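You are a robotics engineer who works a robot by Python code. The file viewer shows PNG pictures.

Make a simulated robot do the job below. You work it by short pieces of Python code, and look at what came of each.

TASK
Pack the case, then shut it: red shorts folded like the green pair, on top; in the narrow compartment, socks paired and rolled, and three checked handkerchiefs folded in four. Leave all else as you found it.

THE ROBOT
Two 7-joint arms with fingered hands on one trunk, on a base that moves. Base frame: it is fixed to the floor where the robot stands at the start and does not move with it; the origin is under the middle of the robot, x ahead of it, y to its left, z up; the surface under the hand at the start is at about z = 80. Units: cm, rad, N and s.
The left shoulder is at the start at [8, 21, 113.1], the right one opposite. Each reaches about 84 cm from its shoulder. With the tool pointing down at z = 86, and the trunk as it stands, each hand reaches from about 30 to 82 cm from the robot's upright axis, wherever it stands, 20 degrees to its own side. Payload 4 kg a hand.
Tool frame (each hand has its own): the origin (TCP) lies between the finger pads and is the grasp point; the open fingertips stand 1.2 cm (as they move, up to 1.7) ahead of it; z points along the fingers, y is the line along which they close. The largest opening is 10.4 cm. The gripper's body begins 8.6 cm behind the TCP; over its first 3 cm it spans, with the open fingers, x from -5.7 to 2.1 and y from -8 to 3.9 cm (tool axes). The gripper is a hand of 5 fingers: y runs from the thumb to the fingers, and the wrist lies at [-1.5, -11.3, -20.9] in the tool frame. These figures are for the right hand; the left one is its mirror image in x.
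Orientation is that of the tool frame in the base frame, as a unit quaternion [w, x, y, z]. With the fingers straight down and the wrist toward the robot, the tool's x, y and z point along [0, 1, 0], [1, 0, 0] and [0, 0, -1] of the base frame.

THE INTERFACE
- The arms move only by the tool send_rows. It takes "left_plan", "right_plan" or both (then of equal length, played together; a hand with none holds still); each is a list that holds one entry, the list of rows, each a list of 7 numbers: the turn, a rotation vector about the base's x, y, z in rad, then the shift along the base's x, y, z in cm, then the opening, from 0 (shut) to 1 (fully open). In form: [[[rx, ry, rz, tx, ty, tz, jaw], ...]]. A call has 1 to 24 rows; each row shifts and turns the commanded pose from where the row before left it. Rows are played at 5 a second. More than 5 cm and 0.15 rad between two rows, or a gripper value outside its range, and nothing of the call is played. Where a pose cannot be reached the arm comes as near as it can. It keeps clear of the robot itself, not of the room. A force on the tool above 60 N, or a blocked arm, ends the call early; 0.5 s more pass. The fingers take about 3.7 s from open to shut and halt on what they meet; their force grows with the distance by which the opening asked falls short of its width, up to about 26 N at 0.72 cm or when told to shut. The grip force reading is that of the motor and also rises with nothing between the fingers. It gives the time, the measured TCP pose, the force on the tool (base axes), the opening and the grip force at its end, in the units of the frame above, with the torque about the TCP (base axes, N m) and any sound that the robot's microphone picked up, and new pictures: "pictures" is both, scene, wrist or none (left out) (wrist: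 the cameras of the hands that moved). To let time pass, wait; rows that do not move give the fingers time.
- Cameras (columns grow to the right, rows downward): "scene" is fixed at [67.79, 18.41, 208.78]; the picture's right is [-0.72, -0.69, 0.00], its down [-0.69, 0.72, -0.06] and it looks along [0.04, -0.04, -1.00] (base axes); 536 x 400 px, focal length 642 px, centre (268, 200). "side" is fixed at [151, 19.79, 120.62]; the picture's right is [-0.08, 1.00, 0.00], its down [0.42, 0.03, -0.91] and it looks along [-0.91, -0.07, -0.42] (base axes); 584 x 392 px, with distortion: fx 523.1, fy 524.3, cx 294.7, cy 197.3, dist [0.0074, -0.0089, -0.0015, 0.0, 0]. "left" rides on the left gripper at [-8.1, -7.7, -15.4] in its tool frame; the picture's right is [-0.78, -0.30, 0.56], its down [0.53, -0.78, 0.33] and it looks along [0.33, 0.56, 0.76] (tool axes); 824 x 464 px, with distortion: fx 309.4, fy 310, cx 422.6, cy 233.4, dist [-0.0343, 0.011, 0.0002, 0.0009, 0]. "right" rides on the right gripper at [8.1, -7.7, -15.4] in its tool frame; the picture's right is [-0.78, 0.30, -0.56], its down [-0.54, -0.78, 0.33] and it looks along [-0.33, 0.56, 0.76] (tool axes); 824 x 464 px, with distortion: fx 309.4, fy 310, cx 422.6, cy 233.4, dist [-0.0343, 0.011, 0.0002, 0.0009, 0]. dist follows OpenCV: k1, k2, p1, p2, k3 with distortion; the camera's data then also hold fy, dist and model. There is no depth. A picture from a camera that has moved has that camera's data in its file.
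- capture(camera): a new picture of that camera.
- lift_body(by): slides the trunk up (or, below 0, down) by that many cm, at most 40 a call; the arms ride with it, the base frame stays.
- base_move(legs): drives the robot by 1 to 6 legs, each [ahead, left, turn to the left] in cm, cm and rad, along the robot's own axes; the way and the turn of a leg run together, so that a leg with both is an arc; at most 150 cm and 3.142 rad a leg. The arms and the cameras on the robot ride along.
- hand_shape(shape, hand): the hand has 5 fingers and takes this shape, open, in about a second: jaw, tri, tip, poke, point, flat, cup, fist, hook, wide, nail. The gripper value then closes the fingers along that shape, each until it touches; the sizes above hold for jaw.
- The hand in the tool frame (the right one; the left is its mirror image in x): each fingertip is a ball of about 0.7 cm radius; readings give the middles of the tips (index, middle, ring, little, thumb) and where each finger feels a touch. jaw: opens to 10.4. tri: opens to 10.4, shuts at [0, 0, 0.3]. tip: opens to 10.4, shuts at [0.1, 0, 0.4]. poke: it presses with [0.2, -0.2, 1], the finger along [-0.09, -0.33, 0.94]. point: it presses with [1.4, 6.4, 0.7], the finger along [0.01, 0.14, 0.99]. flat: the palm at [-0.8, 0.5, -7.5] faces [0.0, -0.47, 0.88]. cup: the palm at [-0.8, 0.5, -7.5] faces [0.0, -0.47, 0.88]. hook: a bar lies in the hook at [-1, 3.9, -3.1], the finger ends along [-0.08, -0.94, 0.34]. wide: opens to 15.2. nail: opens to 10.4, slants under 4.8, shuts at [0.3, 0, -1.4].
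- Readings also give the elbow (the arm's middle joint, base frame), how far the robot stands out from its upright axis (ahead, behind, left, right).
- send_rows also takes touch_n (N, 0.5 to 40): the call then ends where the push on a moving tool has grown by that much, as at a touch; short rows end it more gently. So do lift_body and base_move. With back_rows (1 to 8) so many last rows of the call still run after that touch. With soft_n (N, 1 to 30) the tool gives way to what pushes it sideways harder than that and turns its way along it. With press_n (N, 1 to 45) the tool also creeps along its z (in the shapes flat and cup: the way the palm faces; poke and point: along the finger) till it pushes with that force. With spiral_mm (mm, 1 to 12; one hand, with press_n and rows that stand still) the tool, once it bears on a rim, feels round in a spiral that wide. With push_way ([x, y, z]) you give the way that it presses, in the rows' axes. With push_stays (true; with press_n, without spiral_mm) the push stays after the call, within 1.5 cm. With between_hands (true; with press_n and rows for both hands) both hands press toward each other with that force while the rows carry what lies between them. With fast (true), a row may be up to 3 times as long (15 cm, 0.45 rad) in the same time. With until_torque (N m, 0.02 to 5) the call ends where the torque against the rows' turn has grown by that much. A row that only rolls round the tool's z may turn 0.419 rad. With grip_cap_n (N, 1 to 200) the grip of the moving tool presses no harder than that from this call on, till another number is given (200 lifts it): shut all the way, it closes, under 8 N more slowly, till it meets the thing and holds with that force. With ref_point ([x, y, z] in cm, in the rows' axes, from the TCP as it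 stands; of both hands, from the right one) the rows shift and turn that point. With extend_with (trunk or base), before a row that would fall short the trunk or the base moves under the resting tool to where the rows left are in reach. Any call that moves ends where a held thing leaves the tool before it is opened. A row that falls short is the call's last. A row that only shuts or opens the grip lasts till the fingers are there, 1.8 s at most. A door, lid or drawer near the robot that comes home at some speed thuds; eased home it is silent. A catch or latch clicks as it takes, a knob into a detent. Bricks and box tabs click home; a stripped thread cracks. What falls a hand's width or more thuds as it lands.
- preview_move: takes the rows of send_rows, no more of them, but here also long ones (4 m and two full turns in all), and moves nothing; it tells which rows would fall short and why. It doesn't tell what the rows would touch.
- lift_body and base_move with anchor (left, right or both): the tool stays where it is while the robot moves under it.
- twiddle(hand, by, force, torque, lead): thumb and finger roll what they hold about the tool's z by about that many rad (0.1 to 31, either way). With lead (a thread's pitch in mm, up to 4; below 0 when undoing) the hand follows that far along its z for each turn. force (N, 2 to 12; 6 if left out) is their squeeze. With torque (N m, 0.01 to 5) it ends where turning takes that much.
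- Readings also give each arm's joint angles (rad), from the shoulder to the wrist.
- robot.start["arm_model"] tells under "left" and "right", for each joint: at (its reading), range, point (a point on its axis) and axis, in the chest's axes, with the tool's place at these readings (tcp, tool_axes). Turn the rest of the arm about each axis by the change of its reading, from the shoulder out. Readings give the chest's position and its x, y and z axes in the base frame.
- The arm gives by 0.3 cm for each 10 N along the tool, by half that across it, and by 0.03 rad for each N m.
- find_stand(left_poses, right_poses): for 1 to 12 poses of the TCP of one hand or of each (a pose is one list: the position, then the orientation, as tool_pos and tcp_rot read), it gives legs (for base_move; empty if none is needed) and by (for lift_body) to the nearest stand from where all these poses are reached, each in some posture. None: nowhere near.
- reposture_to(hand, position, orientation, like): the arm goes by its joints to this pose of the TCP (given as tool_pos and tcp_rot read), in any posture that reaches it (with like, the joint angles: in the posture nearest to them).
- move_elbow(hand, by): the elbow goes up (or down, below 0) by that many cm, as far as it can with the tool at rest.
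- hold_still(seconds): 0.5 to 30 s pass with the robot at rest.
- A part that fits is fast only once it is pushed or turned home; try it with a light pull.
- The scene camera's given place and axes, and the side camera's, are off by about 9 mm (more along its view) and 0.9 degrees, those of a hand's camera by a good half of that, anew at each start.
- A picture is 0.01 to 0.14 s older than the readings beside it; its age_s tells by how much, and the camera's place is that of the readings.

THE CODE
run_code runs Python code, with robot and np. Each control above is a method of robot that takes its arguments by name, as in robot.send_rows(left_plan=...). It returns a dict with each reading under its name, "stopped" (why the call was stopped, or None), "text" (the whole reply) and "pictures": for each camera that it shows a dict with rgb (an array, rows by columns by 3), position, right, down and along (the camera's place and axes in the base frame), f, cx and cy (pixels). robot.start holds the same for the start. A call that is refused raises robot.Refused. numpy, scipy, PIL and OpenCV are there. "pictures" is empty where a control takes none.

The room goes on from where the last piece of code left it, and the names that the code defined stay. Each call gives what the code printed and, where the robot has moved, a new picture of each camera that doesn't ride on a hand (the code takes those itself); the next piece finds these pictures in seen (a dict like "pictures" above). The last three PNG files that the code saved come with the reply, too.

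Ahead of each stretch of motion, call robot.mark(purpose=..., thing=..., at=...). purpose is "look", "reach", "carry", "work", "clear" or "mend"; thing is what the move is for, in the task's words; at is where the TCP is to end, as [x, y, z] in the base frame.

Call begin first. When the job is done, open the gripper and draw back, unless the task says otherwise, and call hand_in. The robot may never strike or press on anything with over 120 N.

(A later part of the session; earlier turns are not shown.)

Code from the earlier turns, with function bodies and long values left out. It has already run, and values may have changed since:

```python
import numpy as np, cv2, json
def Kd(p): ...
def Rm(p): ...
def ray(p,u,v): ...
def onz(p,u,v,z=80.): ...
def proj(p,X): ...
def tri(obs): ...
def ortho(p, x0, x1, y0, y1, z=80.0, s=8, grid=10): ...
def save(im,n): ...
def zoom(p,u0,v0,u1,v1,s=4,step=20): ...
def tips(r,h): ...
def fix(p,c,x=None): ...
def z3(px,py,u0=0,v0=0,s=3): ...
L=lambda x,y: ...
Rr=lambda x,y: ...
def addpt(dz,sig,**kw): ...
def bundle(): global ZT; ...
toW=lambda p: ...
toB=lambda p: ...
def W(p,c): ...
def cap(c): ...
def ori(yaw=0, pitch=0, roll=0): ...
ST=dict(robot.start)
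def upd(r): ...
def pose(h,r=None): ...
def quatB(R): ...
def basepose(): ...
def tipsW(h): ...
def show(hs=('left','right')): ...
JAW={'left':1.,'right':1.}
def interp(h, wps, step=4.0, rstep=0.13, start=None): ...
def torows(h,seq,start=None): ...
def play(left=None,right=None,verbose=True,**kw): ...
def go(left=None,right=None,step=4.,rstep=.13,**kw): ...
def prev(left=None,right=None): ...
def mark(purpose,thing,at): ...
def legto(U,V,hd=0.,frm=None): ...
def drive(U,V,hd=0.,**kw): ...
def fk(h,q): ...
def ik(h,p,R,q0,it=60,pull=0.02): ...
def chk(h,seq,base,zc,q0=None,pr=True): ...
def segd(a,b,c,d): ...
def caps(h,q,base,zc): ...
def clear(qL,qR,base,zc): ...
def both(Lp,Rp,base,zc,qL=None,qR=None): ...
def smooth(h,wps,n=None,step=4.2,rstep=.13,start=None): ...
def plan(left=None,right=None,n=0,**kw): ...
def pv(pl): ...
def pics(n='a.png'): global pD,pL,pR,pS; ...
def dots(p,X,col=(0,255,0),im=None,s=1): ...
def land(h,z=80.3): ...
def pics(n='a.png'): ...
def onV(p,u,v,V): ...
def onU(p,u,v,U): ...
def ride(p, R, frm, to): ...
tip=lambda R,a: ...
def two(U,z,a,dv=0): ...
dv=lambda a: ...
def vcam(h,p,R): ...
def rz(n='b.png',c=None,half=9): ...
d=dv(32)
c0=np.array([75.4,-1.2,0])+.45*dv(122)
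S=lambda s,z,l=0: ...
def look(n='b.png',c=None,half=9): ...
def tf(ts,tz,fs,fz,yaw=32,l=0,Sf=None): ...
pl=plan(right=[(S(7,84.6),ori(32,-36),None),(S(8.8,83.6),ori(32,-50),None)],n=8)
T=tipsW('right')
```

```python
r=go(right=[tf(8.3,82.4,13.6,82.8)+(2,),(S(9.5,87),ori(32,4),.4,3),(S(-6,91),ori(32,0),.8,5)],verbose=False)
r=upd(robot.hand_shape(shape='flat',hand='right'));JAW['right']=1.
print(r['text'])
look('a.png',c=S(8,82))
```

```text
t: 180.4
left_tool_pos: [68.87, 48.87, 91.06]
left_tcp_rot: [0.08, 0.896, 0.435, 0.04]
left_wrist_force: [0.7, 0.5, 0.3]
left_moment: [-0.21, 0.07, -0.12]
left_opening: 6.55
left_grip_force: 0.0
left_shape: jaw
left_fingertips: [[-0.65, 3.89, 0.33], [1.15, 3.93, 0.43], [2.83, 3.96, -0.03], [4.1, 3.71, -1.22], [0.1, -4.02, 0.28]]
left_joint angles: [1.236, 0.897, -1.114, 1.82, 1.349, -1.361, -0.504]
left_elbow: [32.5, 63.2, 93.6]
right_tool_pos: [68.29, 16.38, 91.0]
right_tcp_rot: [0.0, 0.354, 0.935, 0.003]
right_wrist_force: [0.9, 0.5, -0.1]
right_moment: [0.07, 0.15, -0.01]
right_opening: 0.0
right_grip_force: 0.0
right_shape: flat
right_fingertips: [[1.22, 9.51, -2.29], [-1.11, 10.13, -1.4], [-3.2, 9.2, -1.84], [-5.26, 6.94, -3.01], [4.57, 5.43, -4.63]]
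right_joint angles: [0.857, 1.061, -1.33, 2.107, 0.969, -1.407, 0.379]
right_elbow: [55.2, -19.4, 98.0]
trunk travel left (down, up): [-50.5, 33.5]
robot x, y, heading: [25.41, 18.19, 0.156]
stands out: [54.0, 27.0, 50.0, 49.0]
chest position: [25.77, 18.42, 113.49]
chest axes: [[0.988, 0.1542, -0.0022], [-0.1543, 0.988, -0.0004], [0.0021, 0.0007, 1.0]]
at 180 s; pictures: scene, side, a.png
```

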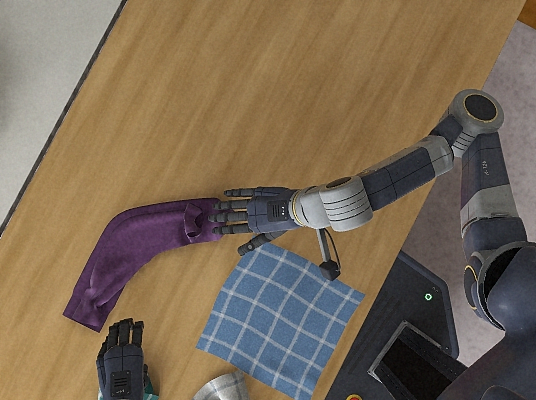

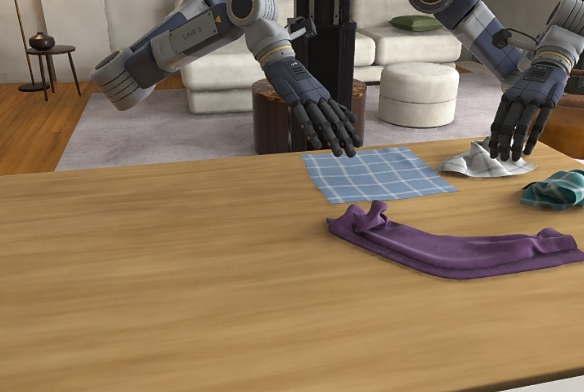

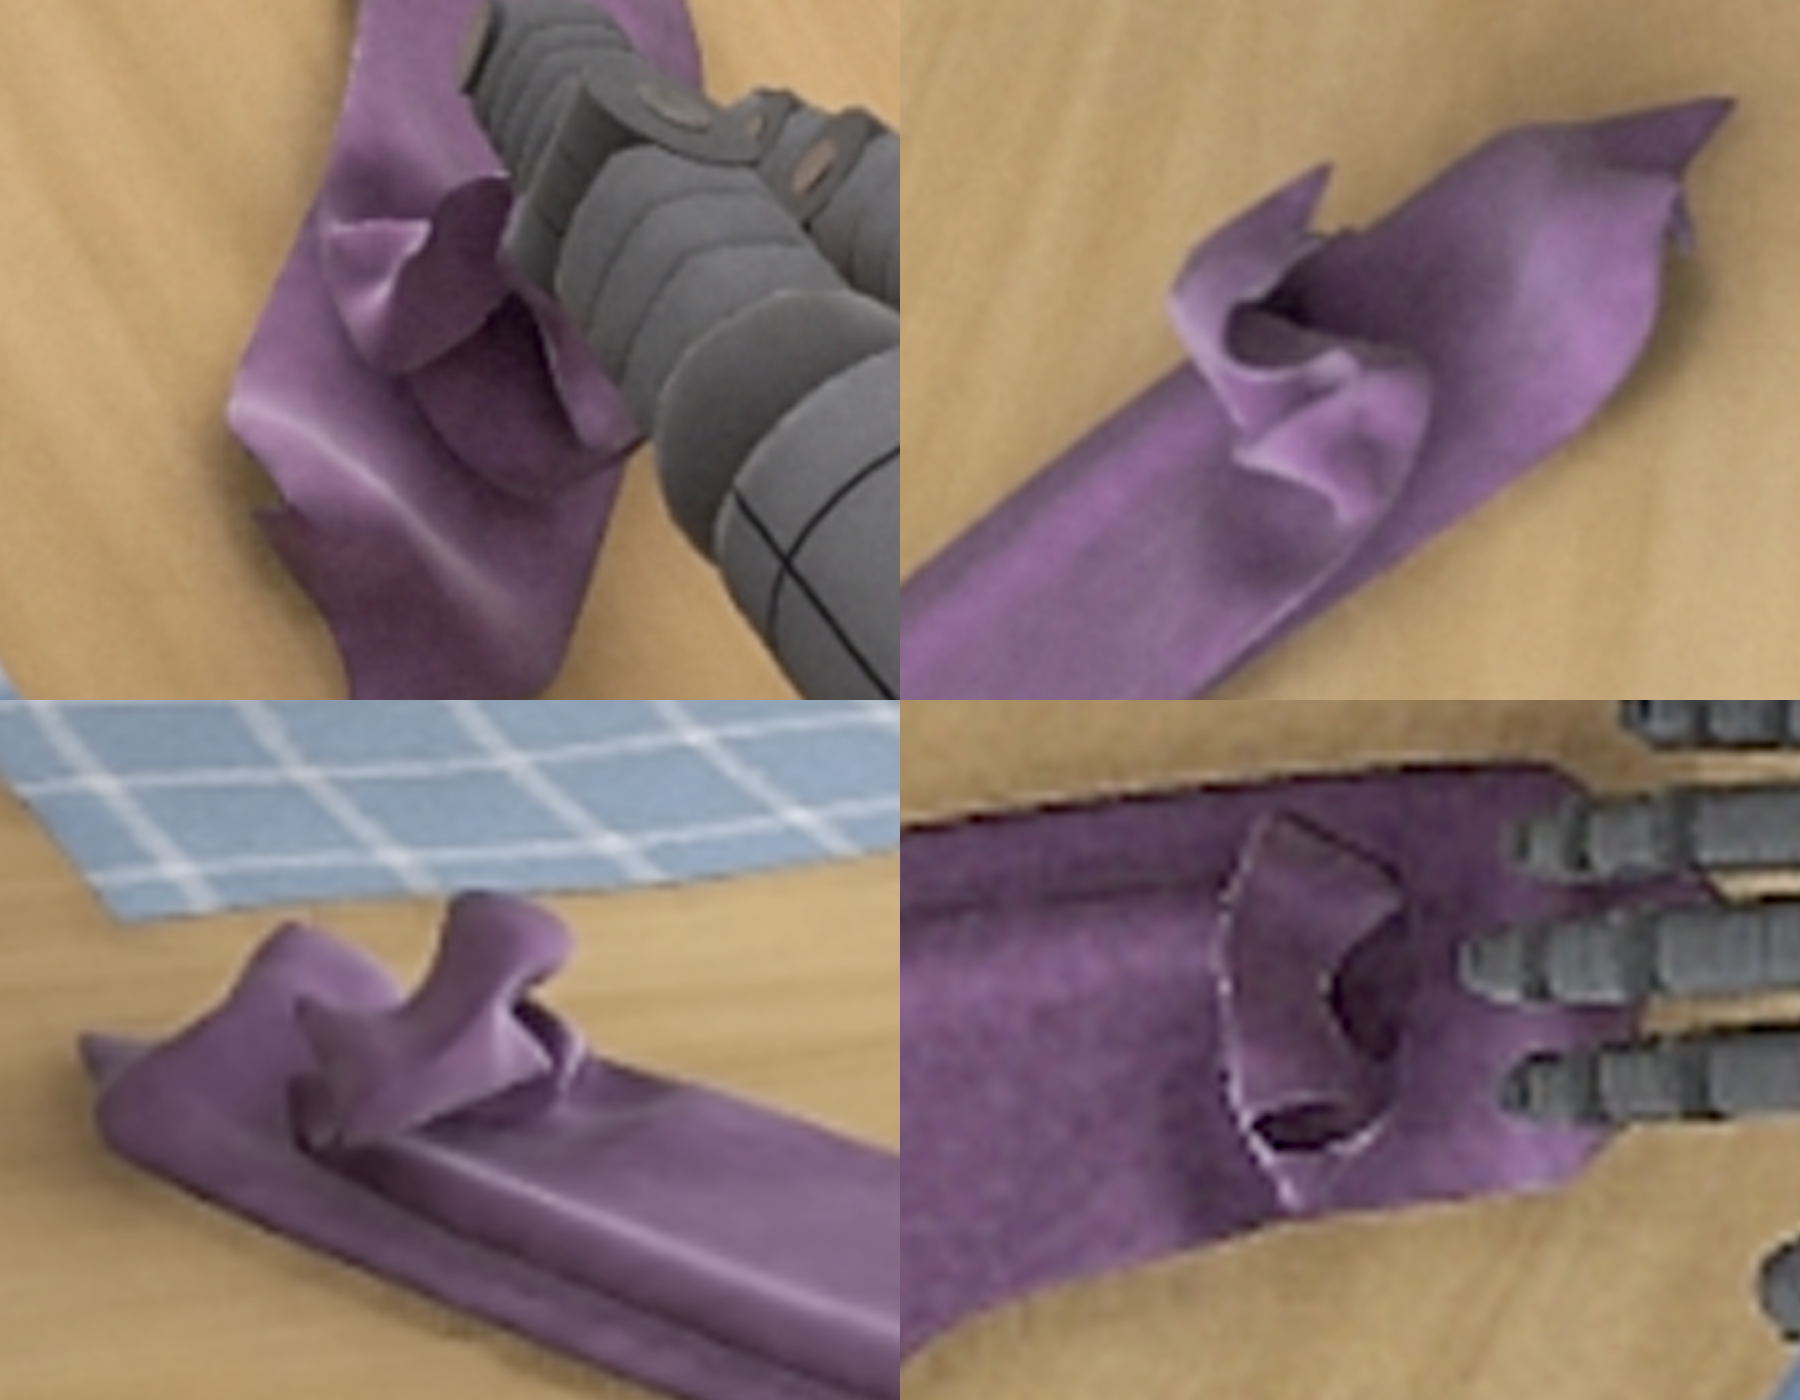

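```python
mark('mend','socks, lay the toes flat again',S(0,83))
r=upd(robot.hand_shape(shape='jaw',hand='right'));JAW['right']=1.
pl=plan(right=[tf(4,90,13,88.5),tf(7.5,87,13.5,84.5),tf(6.5,85.6,12.5,82.7)],n=10)
r=play(**pl,verbose=False)
pl=plan(right=[tf(2,85.2,8,82.5),tf(-2,84.8,4,82.2),tf(-4,84.8,2,82.1),tf(-4,86.5,2.5,85)],n=14)
r=play(**pl)
look('a.png',c=S(5,82))
```

```text
| right joints allow a turn about the tool's z of: [2.967, -2.618]
right p [74.58 -1.2  86.16] y [ 0.83  0.52 -0.21] z [-0.18 -0.11 -0.98] open 5.14 grip 0.1 F [ 1.   0.9 -2. ] elb [ 54. -30.  99.] q [ 0.56  1.12 -1.34  1.75  0.98 -1.44  0.37]
base [29.571 10.105 -0.136] chest z 113.48 t 187.4 stopped None
at 187 s; pictures: scene, side, a.png
```

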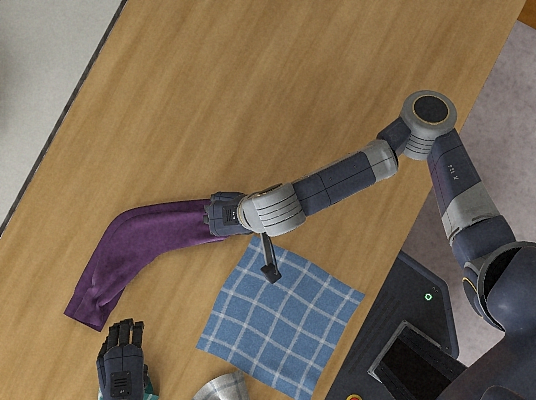

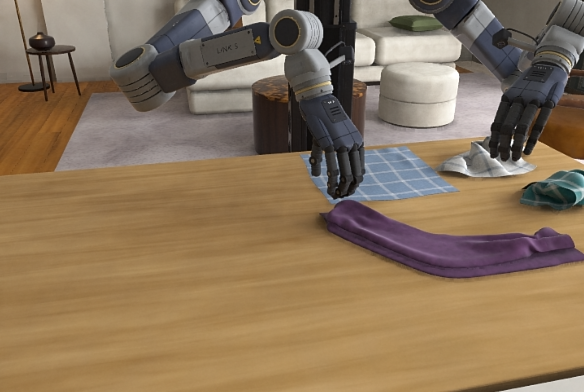

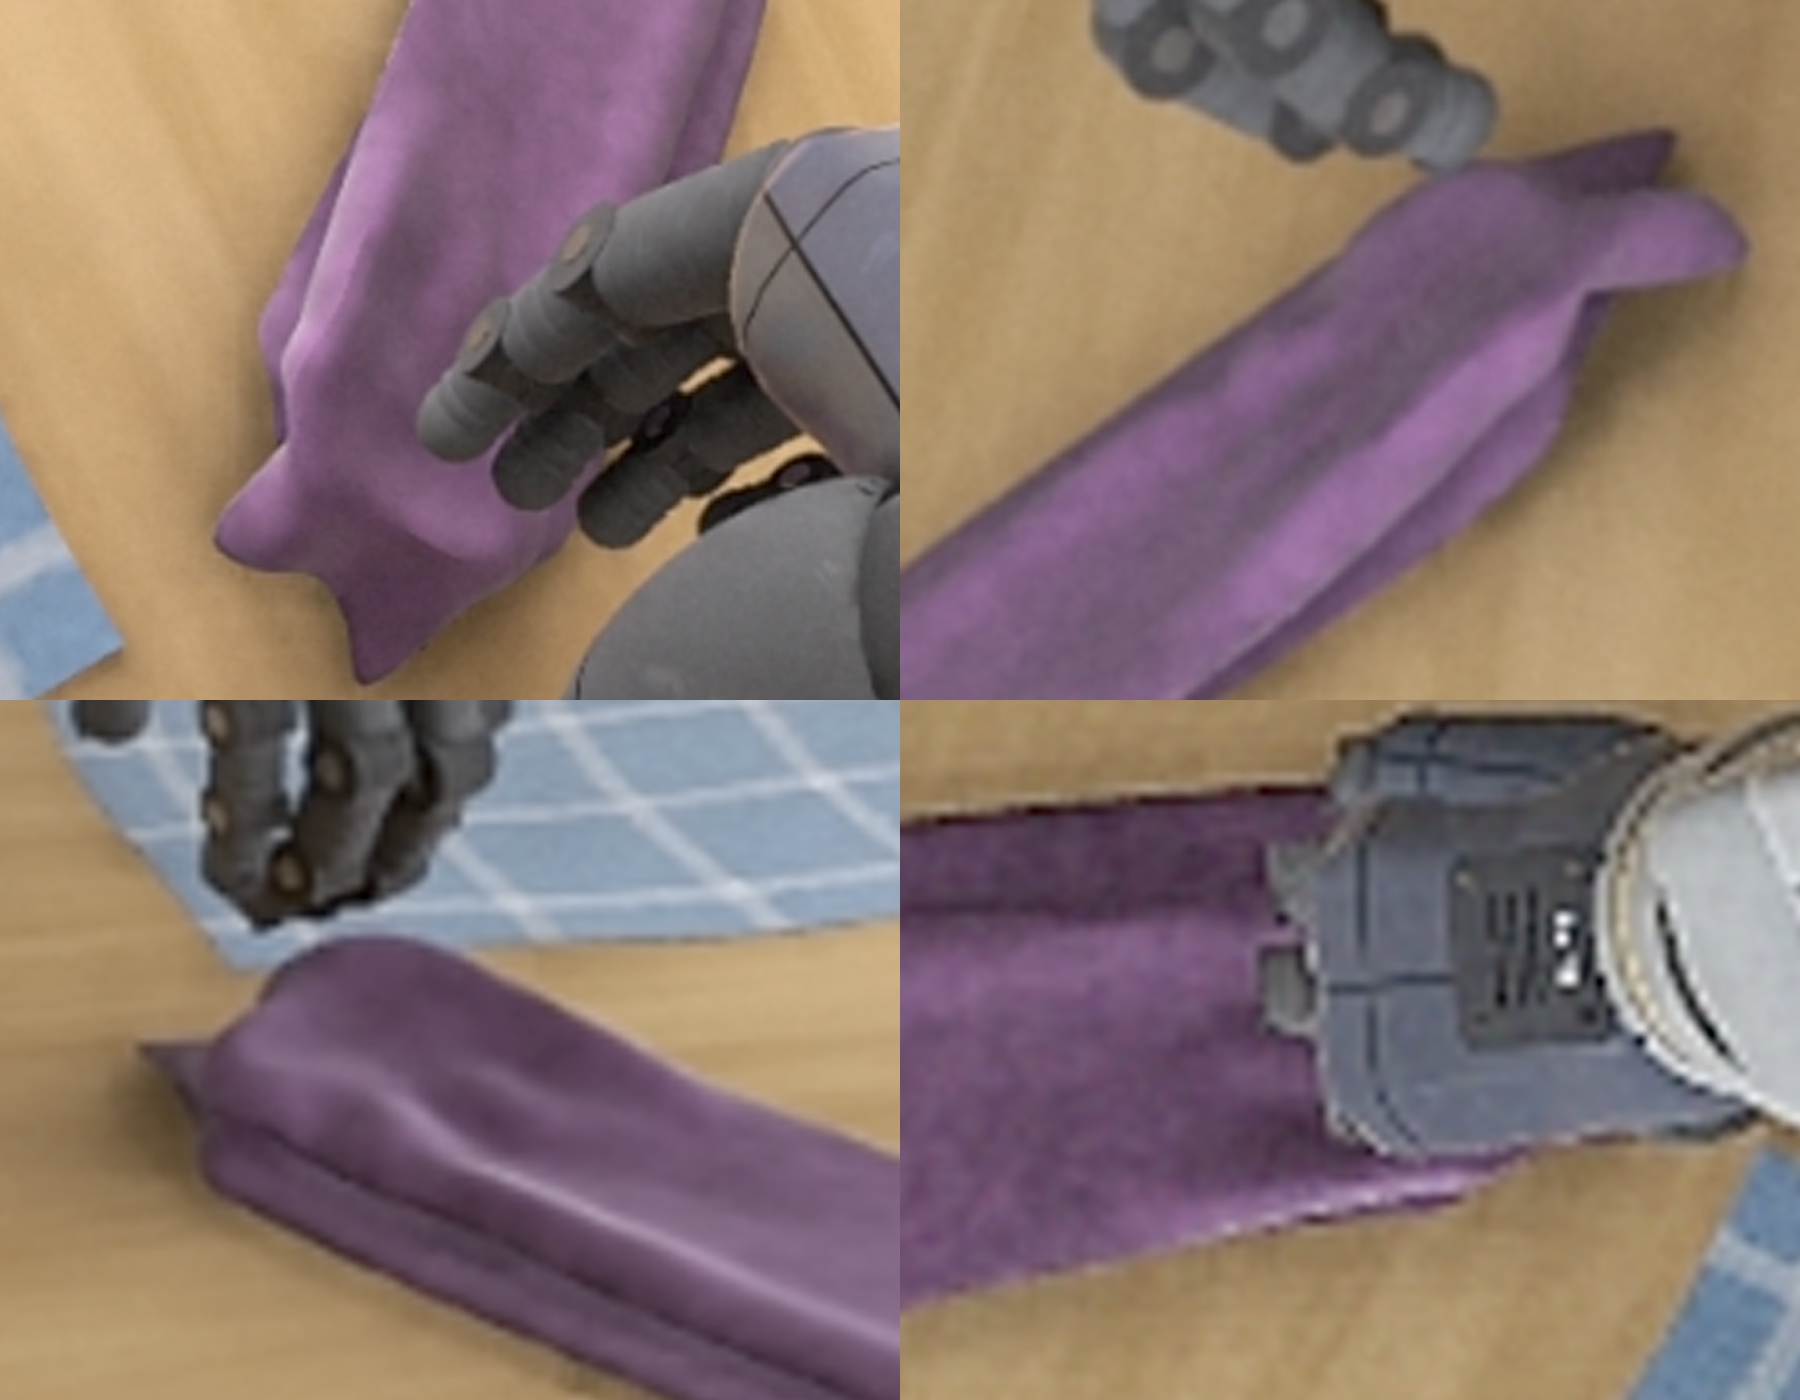

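```python
def orthoS(p,c,yaw,a0,a1,b0,b1,z,s=40,grid=2):
    # up = along yaw, left = +lateral
    H=int((a1-a0)*s);Wd=int((b1-b0)*s);A,B=np.meshgrid(a1-(np.arange(H)+.5)/s,b1-(np.arange(Wd)+.5)/s,indexing='ij')
    X=np.array([c[0],c[1],z])+A.reshape(-1,1)*dv(yaw)+B.reshape(-1,1)*dv(yaw+90)
    uv=proj(p,X).astype(np.float32);im=cv2.remap(p['rgb'],uv[:,0].reshape(H,Wd),uv[:,1].reshape(H,Wd),cv2.INTER_CUBIC)
    im=(255*(im/255.)**.8).astype(np.uint8);ov=im.copy()
    for a in np.arange(np.ceil(a0/grid)*grid,a1,grid): cv2.line(ov,(0,int((a1-a)*s)),(Wd,int((a1-a)*s)),(255,255,255),1)
    for b in np.arange(np.ceil(b0/grid)*grid,b1,grid): cv2.line(ov,(int((b1-b)*s),0),(int((b1-b)*s),H),(255,255,255),1)
    im=cv2.addWeighted(im,.75,ov,.25,0)
    for a in np.arange(np.ceil(a0/grid)*grid,a1,grid): cv2.putText(im,'%g'%a,(2,int((a1-a)*s)-2),0,.45,(255,255,0),1)
    for b in np.arange(np.ceil(b0/grid)*grid,b1,grid): cv2.putText(im,'%g'%b,(int((b1-b)*s)+2,12),0,.45,(255,255,0),1)
    return im
save(np.hstack([orthoS(p,c0,32,-6,14,-7,7,80.8,s=32) for p in(pR,pL,pD,pS)]),'a.png')
```

```text
at 187 s; pictures: a.png
```

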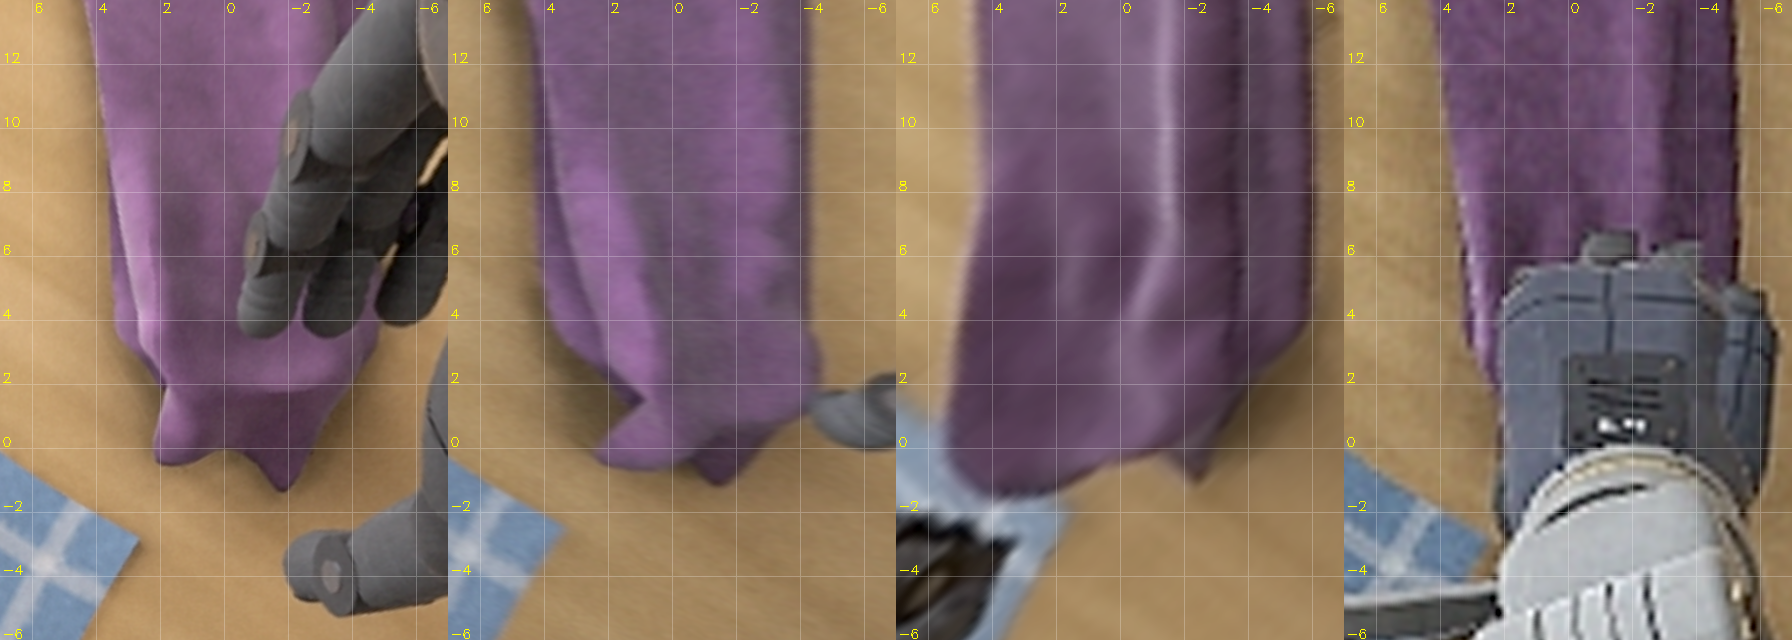

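```python
mark('work','socks, roll from the toes',S(7.5,83.5))
c0=c0-.1*dv(122)
r=go(right=[(S(1.0,84.5),ori(32,4),.52,3),(S(1.0,81.6),None,.52,4)],verbose=False)
r=go(right=[(None,None,None,2)],press_n=5,verbose=False)
z=pose('right')[0][2]
r=go(right=[(S(2.4,z),None,.26,6)],press_n=5,verbose=False)
r=go(right=[(S(3.0,81.3),None,0.,5),(None,None,None,1)],grip_cap_n=8)
r=play(**plan(right=[(S(4.0,83.9),ori(32,-18),None),(S(5.7,84.3),ori(32,-38),None),(S(7.3,83.4),ori(32,-52),None)],n=12))
def sz(h='right'): print([(round(float((t-c0)@d),1),round(float((t-c0)@np.cross([0,0,1],d)),1),round(float(t[2]),1)) for t in tipsW(h)])
sz();look('a.png')
```

```text
| right joints allow a turn about the tool's z of: [1.571, -3.142]
right p [77.75  0.72 81.29] y [0.85 0.53 0.07] z [ 0.06  0.04 -1.  ] open 1.51 grip 7.8 F [2.1 0.7 4.9] elb [ 49. -30.  94.] q [ 0.69  0.88 -1.48  1.76  0.7  -1.07  0.3 ]
base [29.571 10.105 -0.136] chest z 113.57 t 193.3 stopped None
| right joints allow a turn about the tool's z of: [0.873, -0.175]
right p [81.4   2.94 83.13] y [ 0.52  0.33 -0.79] z [-0.67 -0.42 -0.62] open 0.72 grip 7.9 F [ 2.1 -0.9  0.2] elb [ 64.  -9. 107.] q [-0.31  1.38 -1.28  0.3   1.22 -1.73 -0.1 ]
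base [29.571 10.105 -0.136] chest z 113.57 t 196.5 stopped None
[(7.5, 0.6, 82.2), (7.6, -1.1, 82.2), (7.6, -2.7, 82.7), (8.7, -4.2, 83.4), (6.9, -0.0, 83.6)]
at 198 s; pictures: scene, side, a.png
```

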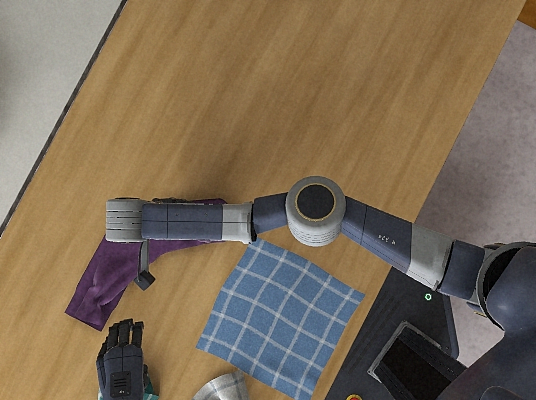

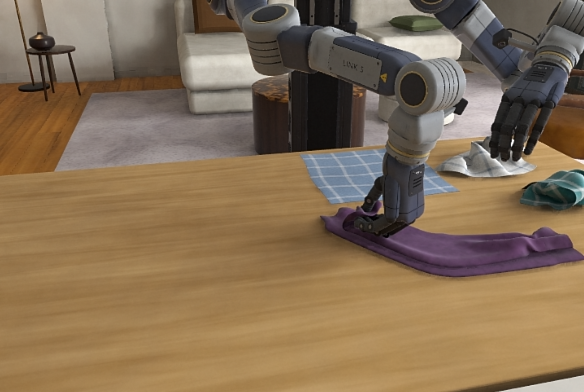

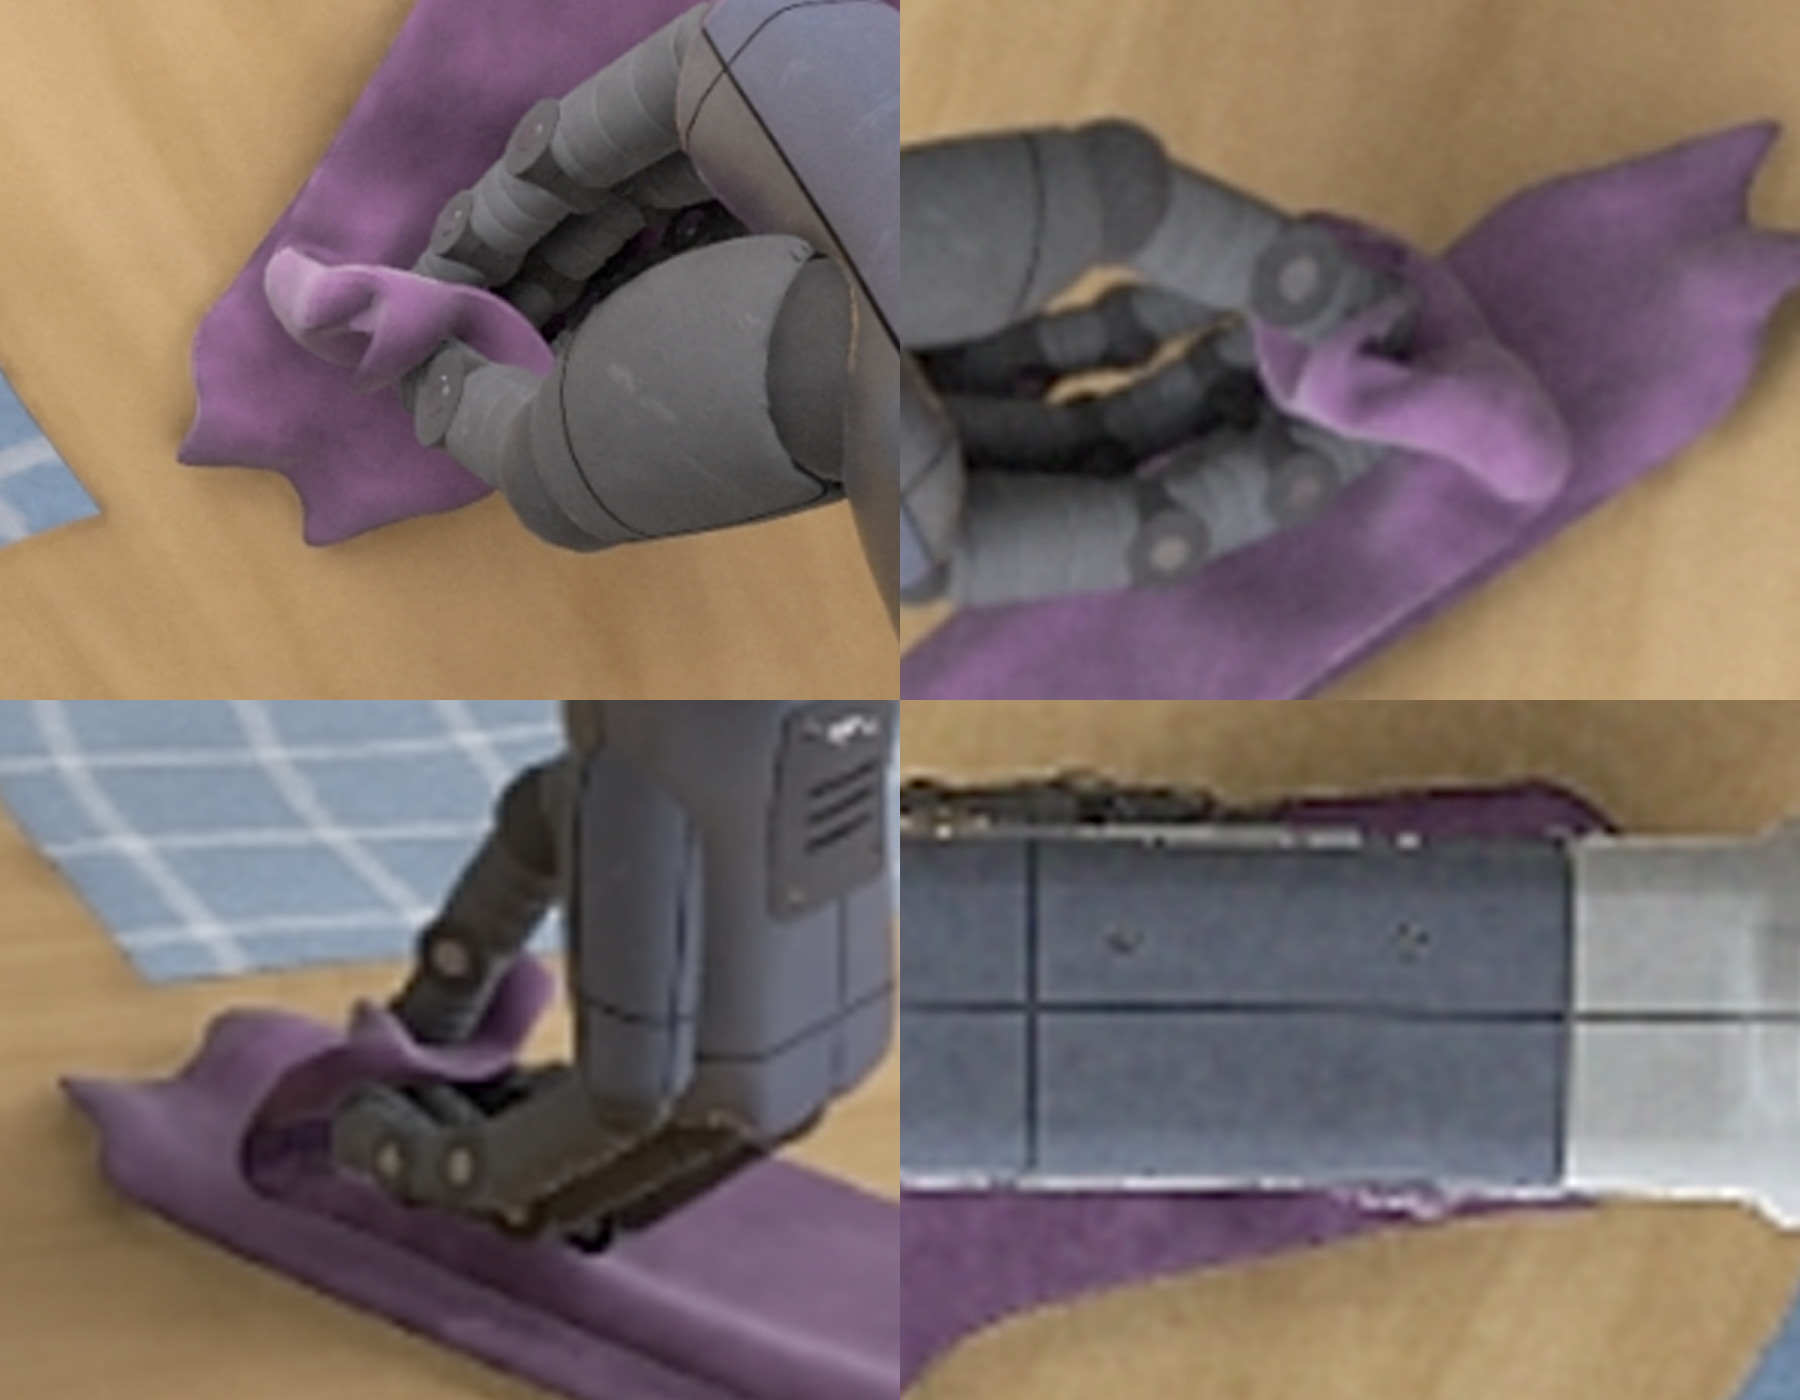

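```python
r=go(right=[tf(6.2,83.6,8.7,82.3)+(3,),tf(6.1,83.0,10.8,82.7)+(3,),tf(7.2,82.6,12.5,83.3)+(3,),tf(9.3,82.3,14.8,83.6)+(4,),tf(9.3,85.5,15.5,86.3)+(2,),tf(1,87,9.5,87.6)+(3,)])
sz();look('a.png',c=S(6,82))
save(np.hstack([orthoS(p,c0,32,-6,14,-7,7,80.8,s=32) for p in(pR,pL,pD,pS)]),'b.png')
```

```text
| right joints allow a turn about the tool's z of: [2.618, -3.142]
right p [79.61  1.78 87.59] y [0.85 0.53 0.08] z [ 0.07  0.04 -1.  ] open 7.22 grip 0.0 F [ 0.9  1.6 -2.5] elb [ 53. -30.  98.] q [ 0.58  1.06 -1.35  1.76  0.83 -1.17  0.38]
base [29.571 10.105 -0.136] chest z 113.49 t 206.7 stopped None
[(9.4, 0.6, 87.5), (9.4, -1.2, 87.5), (9.5, -2.9, 88.0), (9.4, -4.3, 89.2), (0.8, -0.1, 86.9)]
at 207 s; pictures: scene, side, a.png, b.png
```

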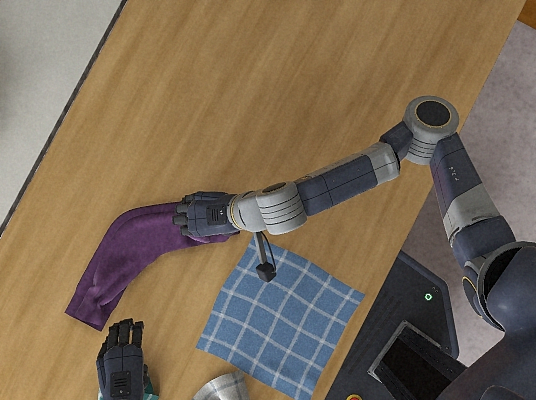

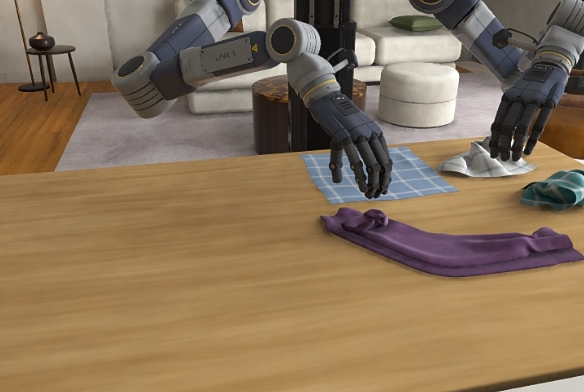

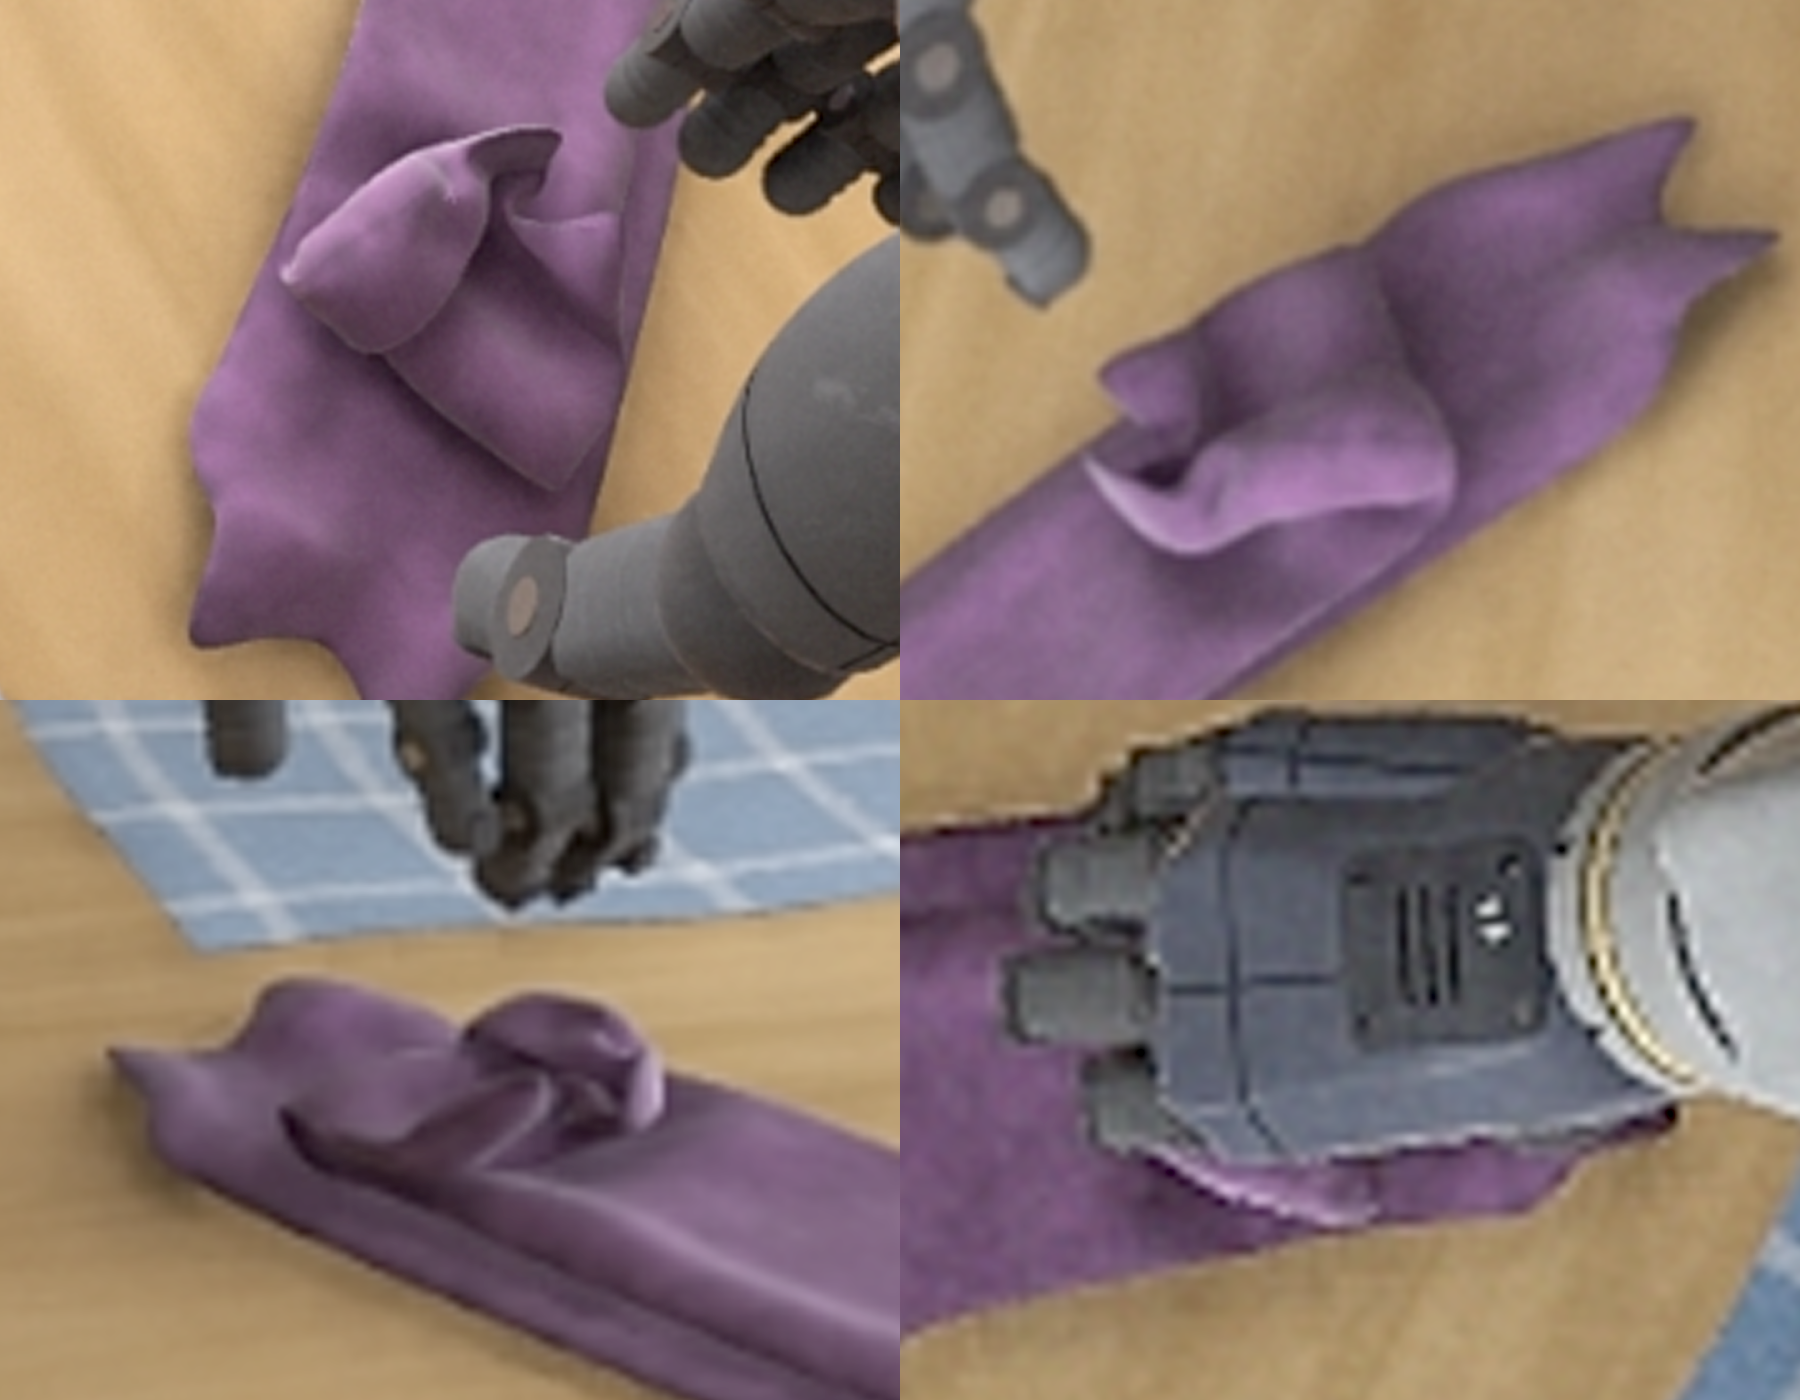

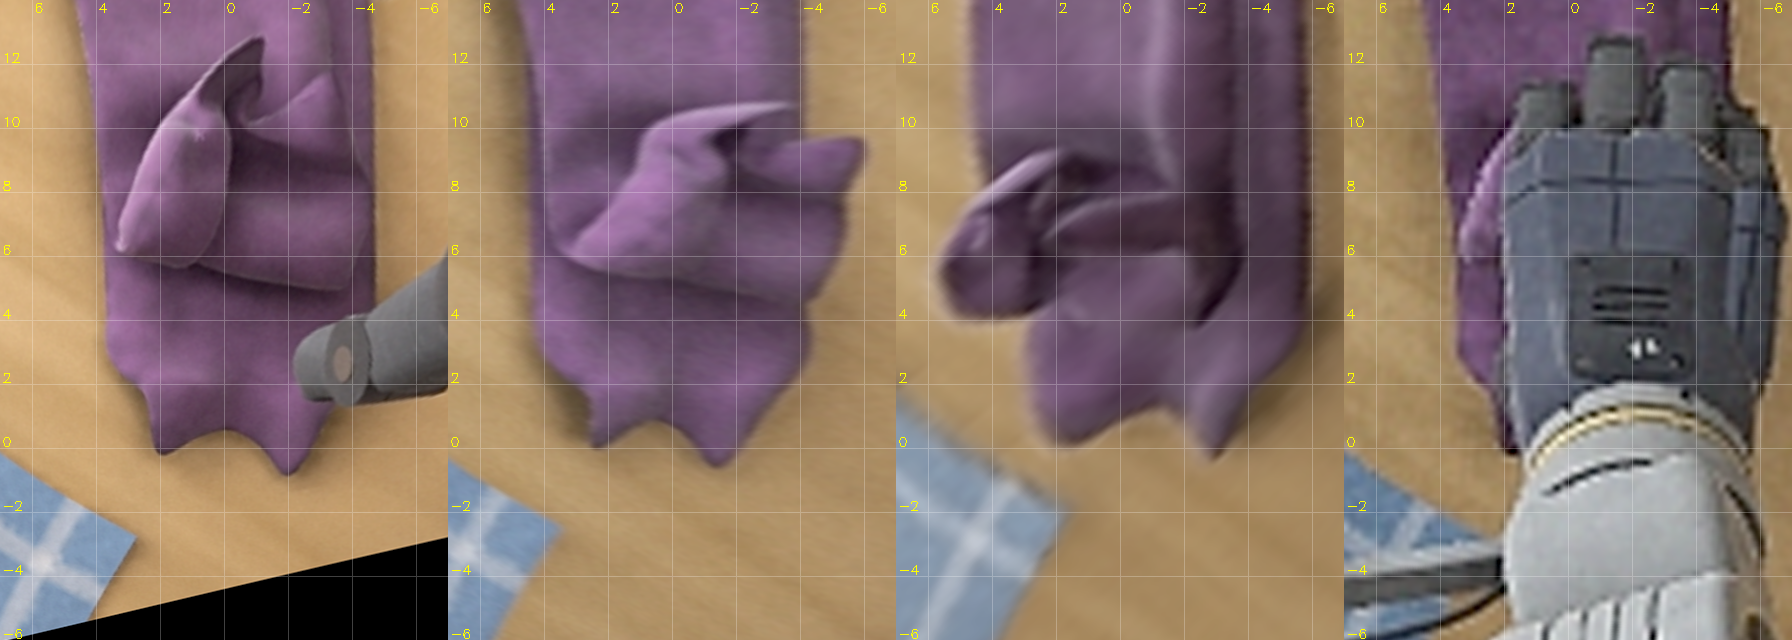

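```python
r=go(right=[(S(3.1,85),ori(32,6),.66,3),(S(3.1,81.75),None,.66,5)],verbose=False)
r=go(right=[(None,None,None,2)],press_n=5,verbose=False)
z=pose('right')[0][2];sz()
r=go(right=[(S(4.6,z),None,.38,6)],press_n=5,verbose=False);sz()
look('a.png')
```

```text
[(7.3, 0.5, 81.6), (7.3, -1.2, 81.5), (7.2, -2.8, 82.0), (7.2, -4.2, 83.1), (-1.0, -0.0, 80.8)]
[(7.1, 0.5, 81.4), (7.2, -1.0, 81.4), (7.4, -2.9, 81.8), (7.4, -4.3, 83.0), (2.0, 0.0, 80.9)]
at 211 s; pictures: scene, side, a.png
```

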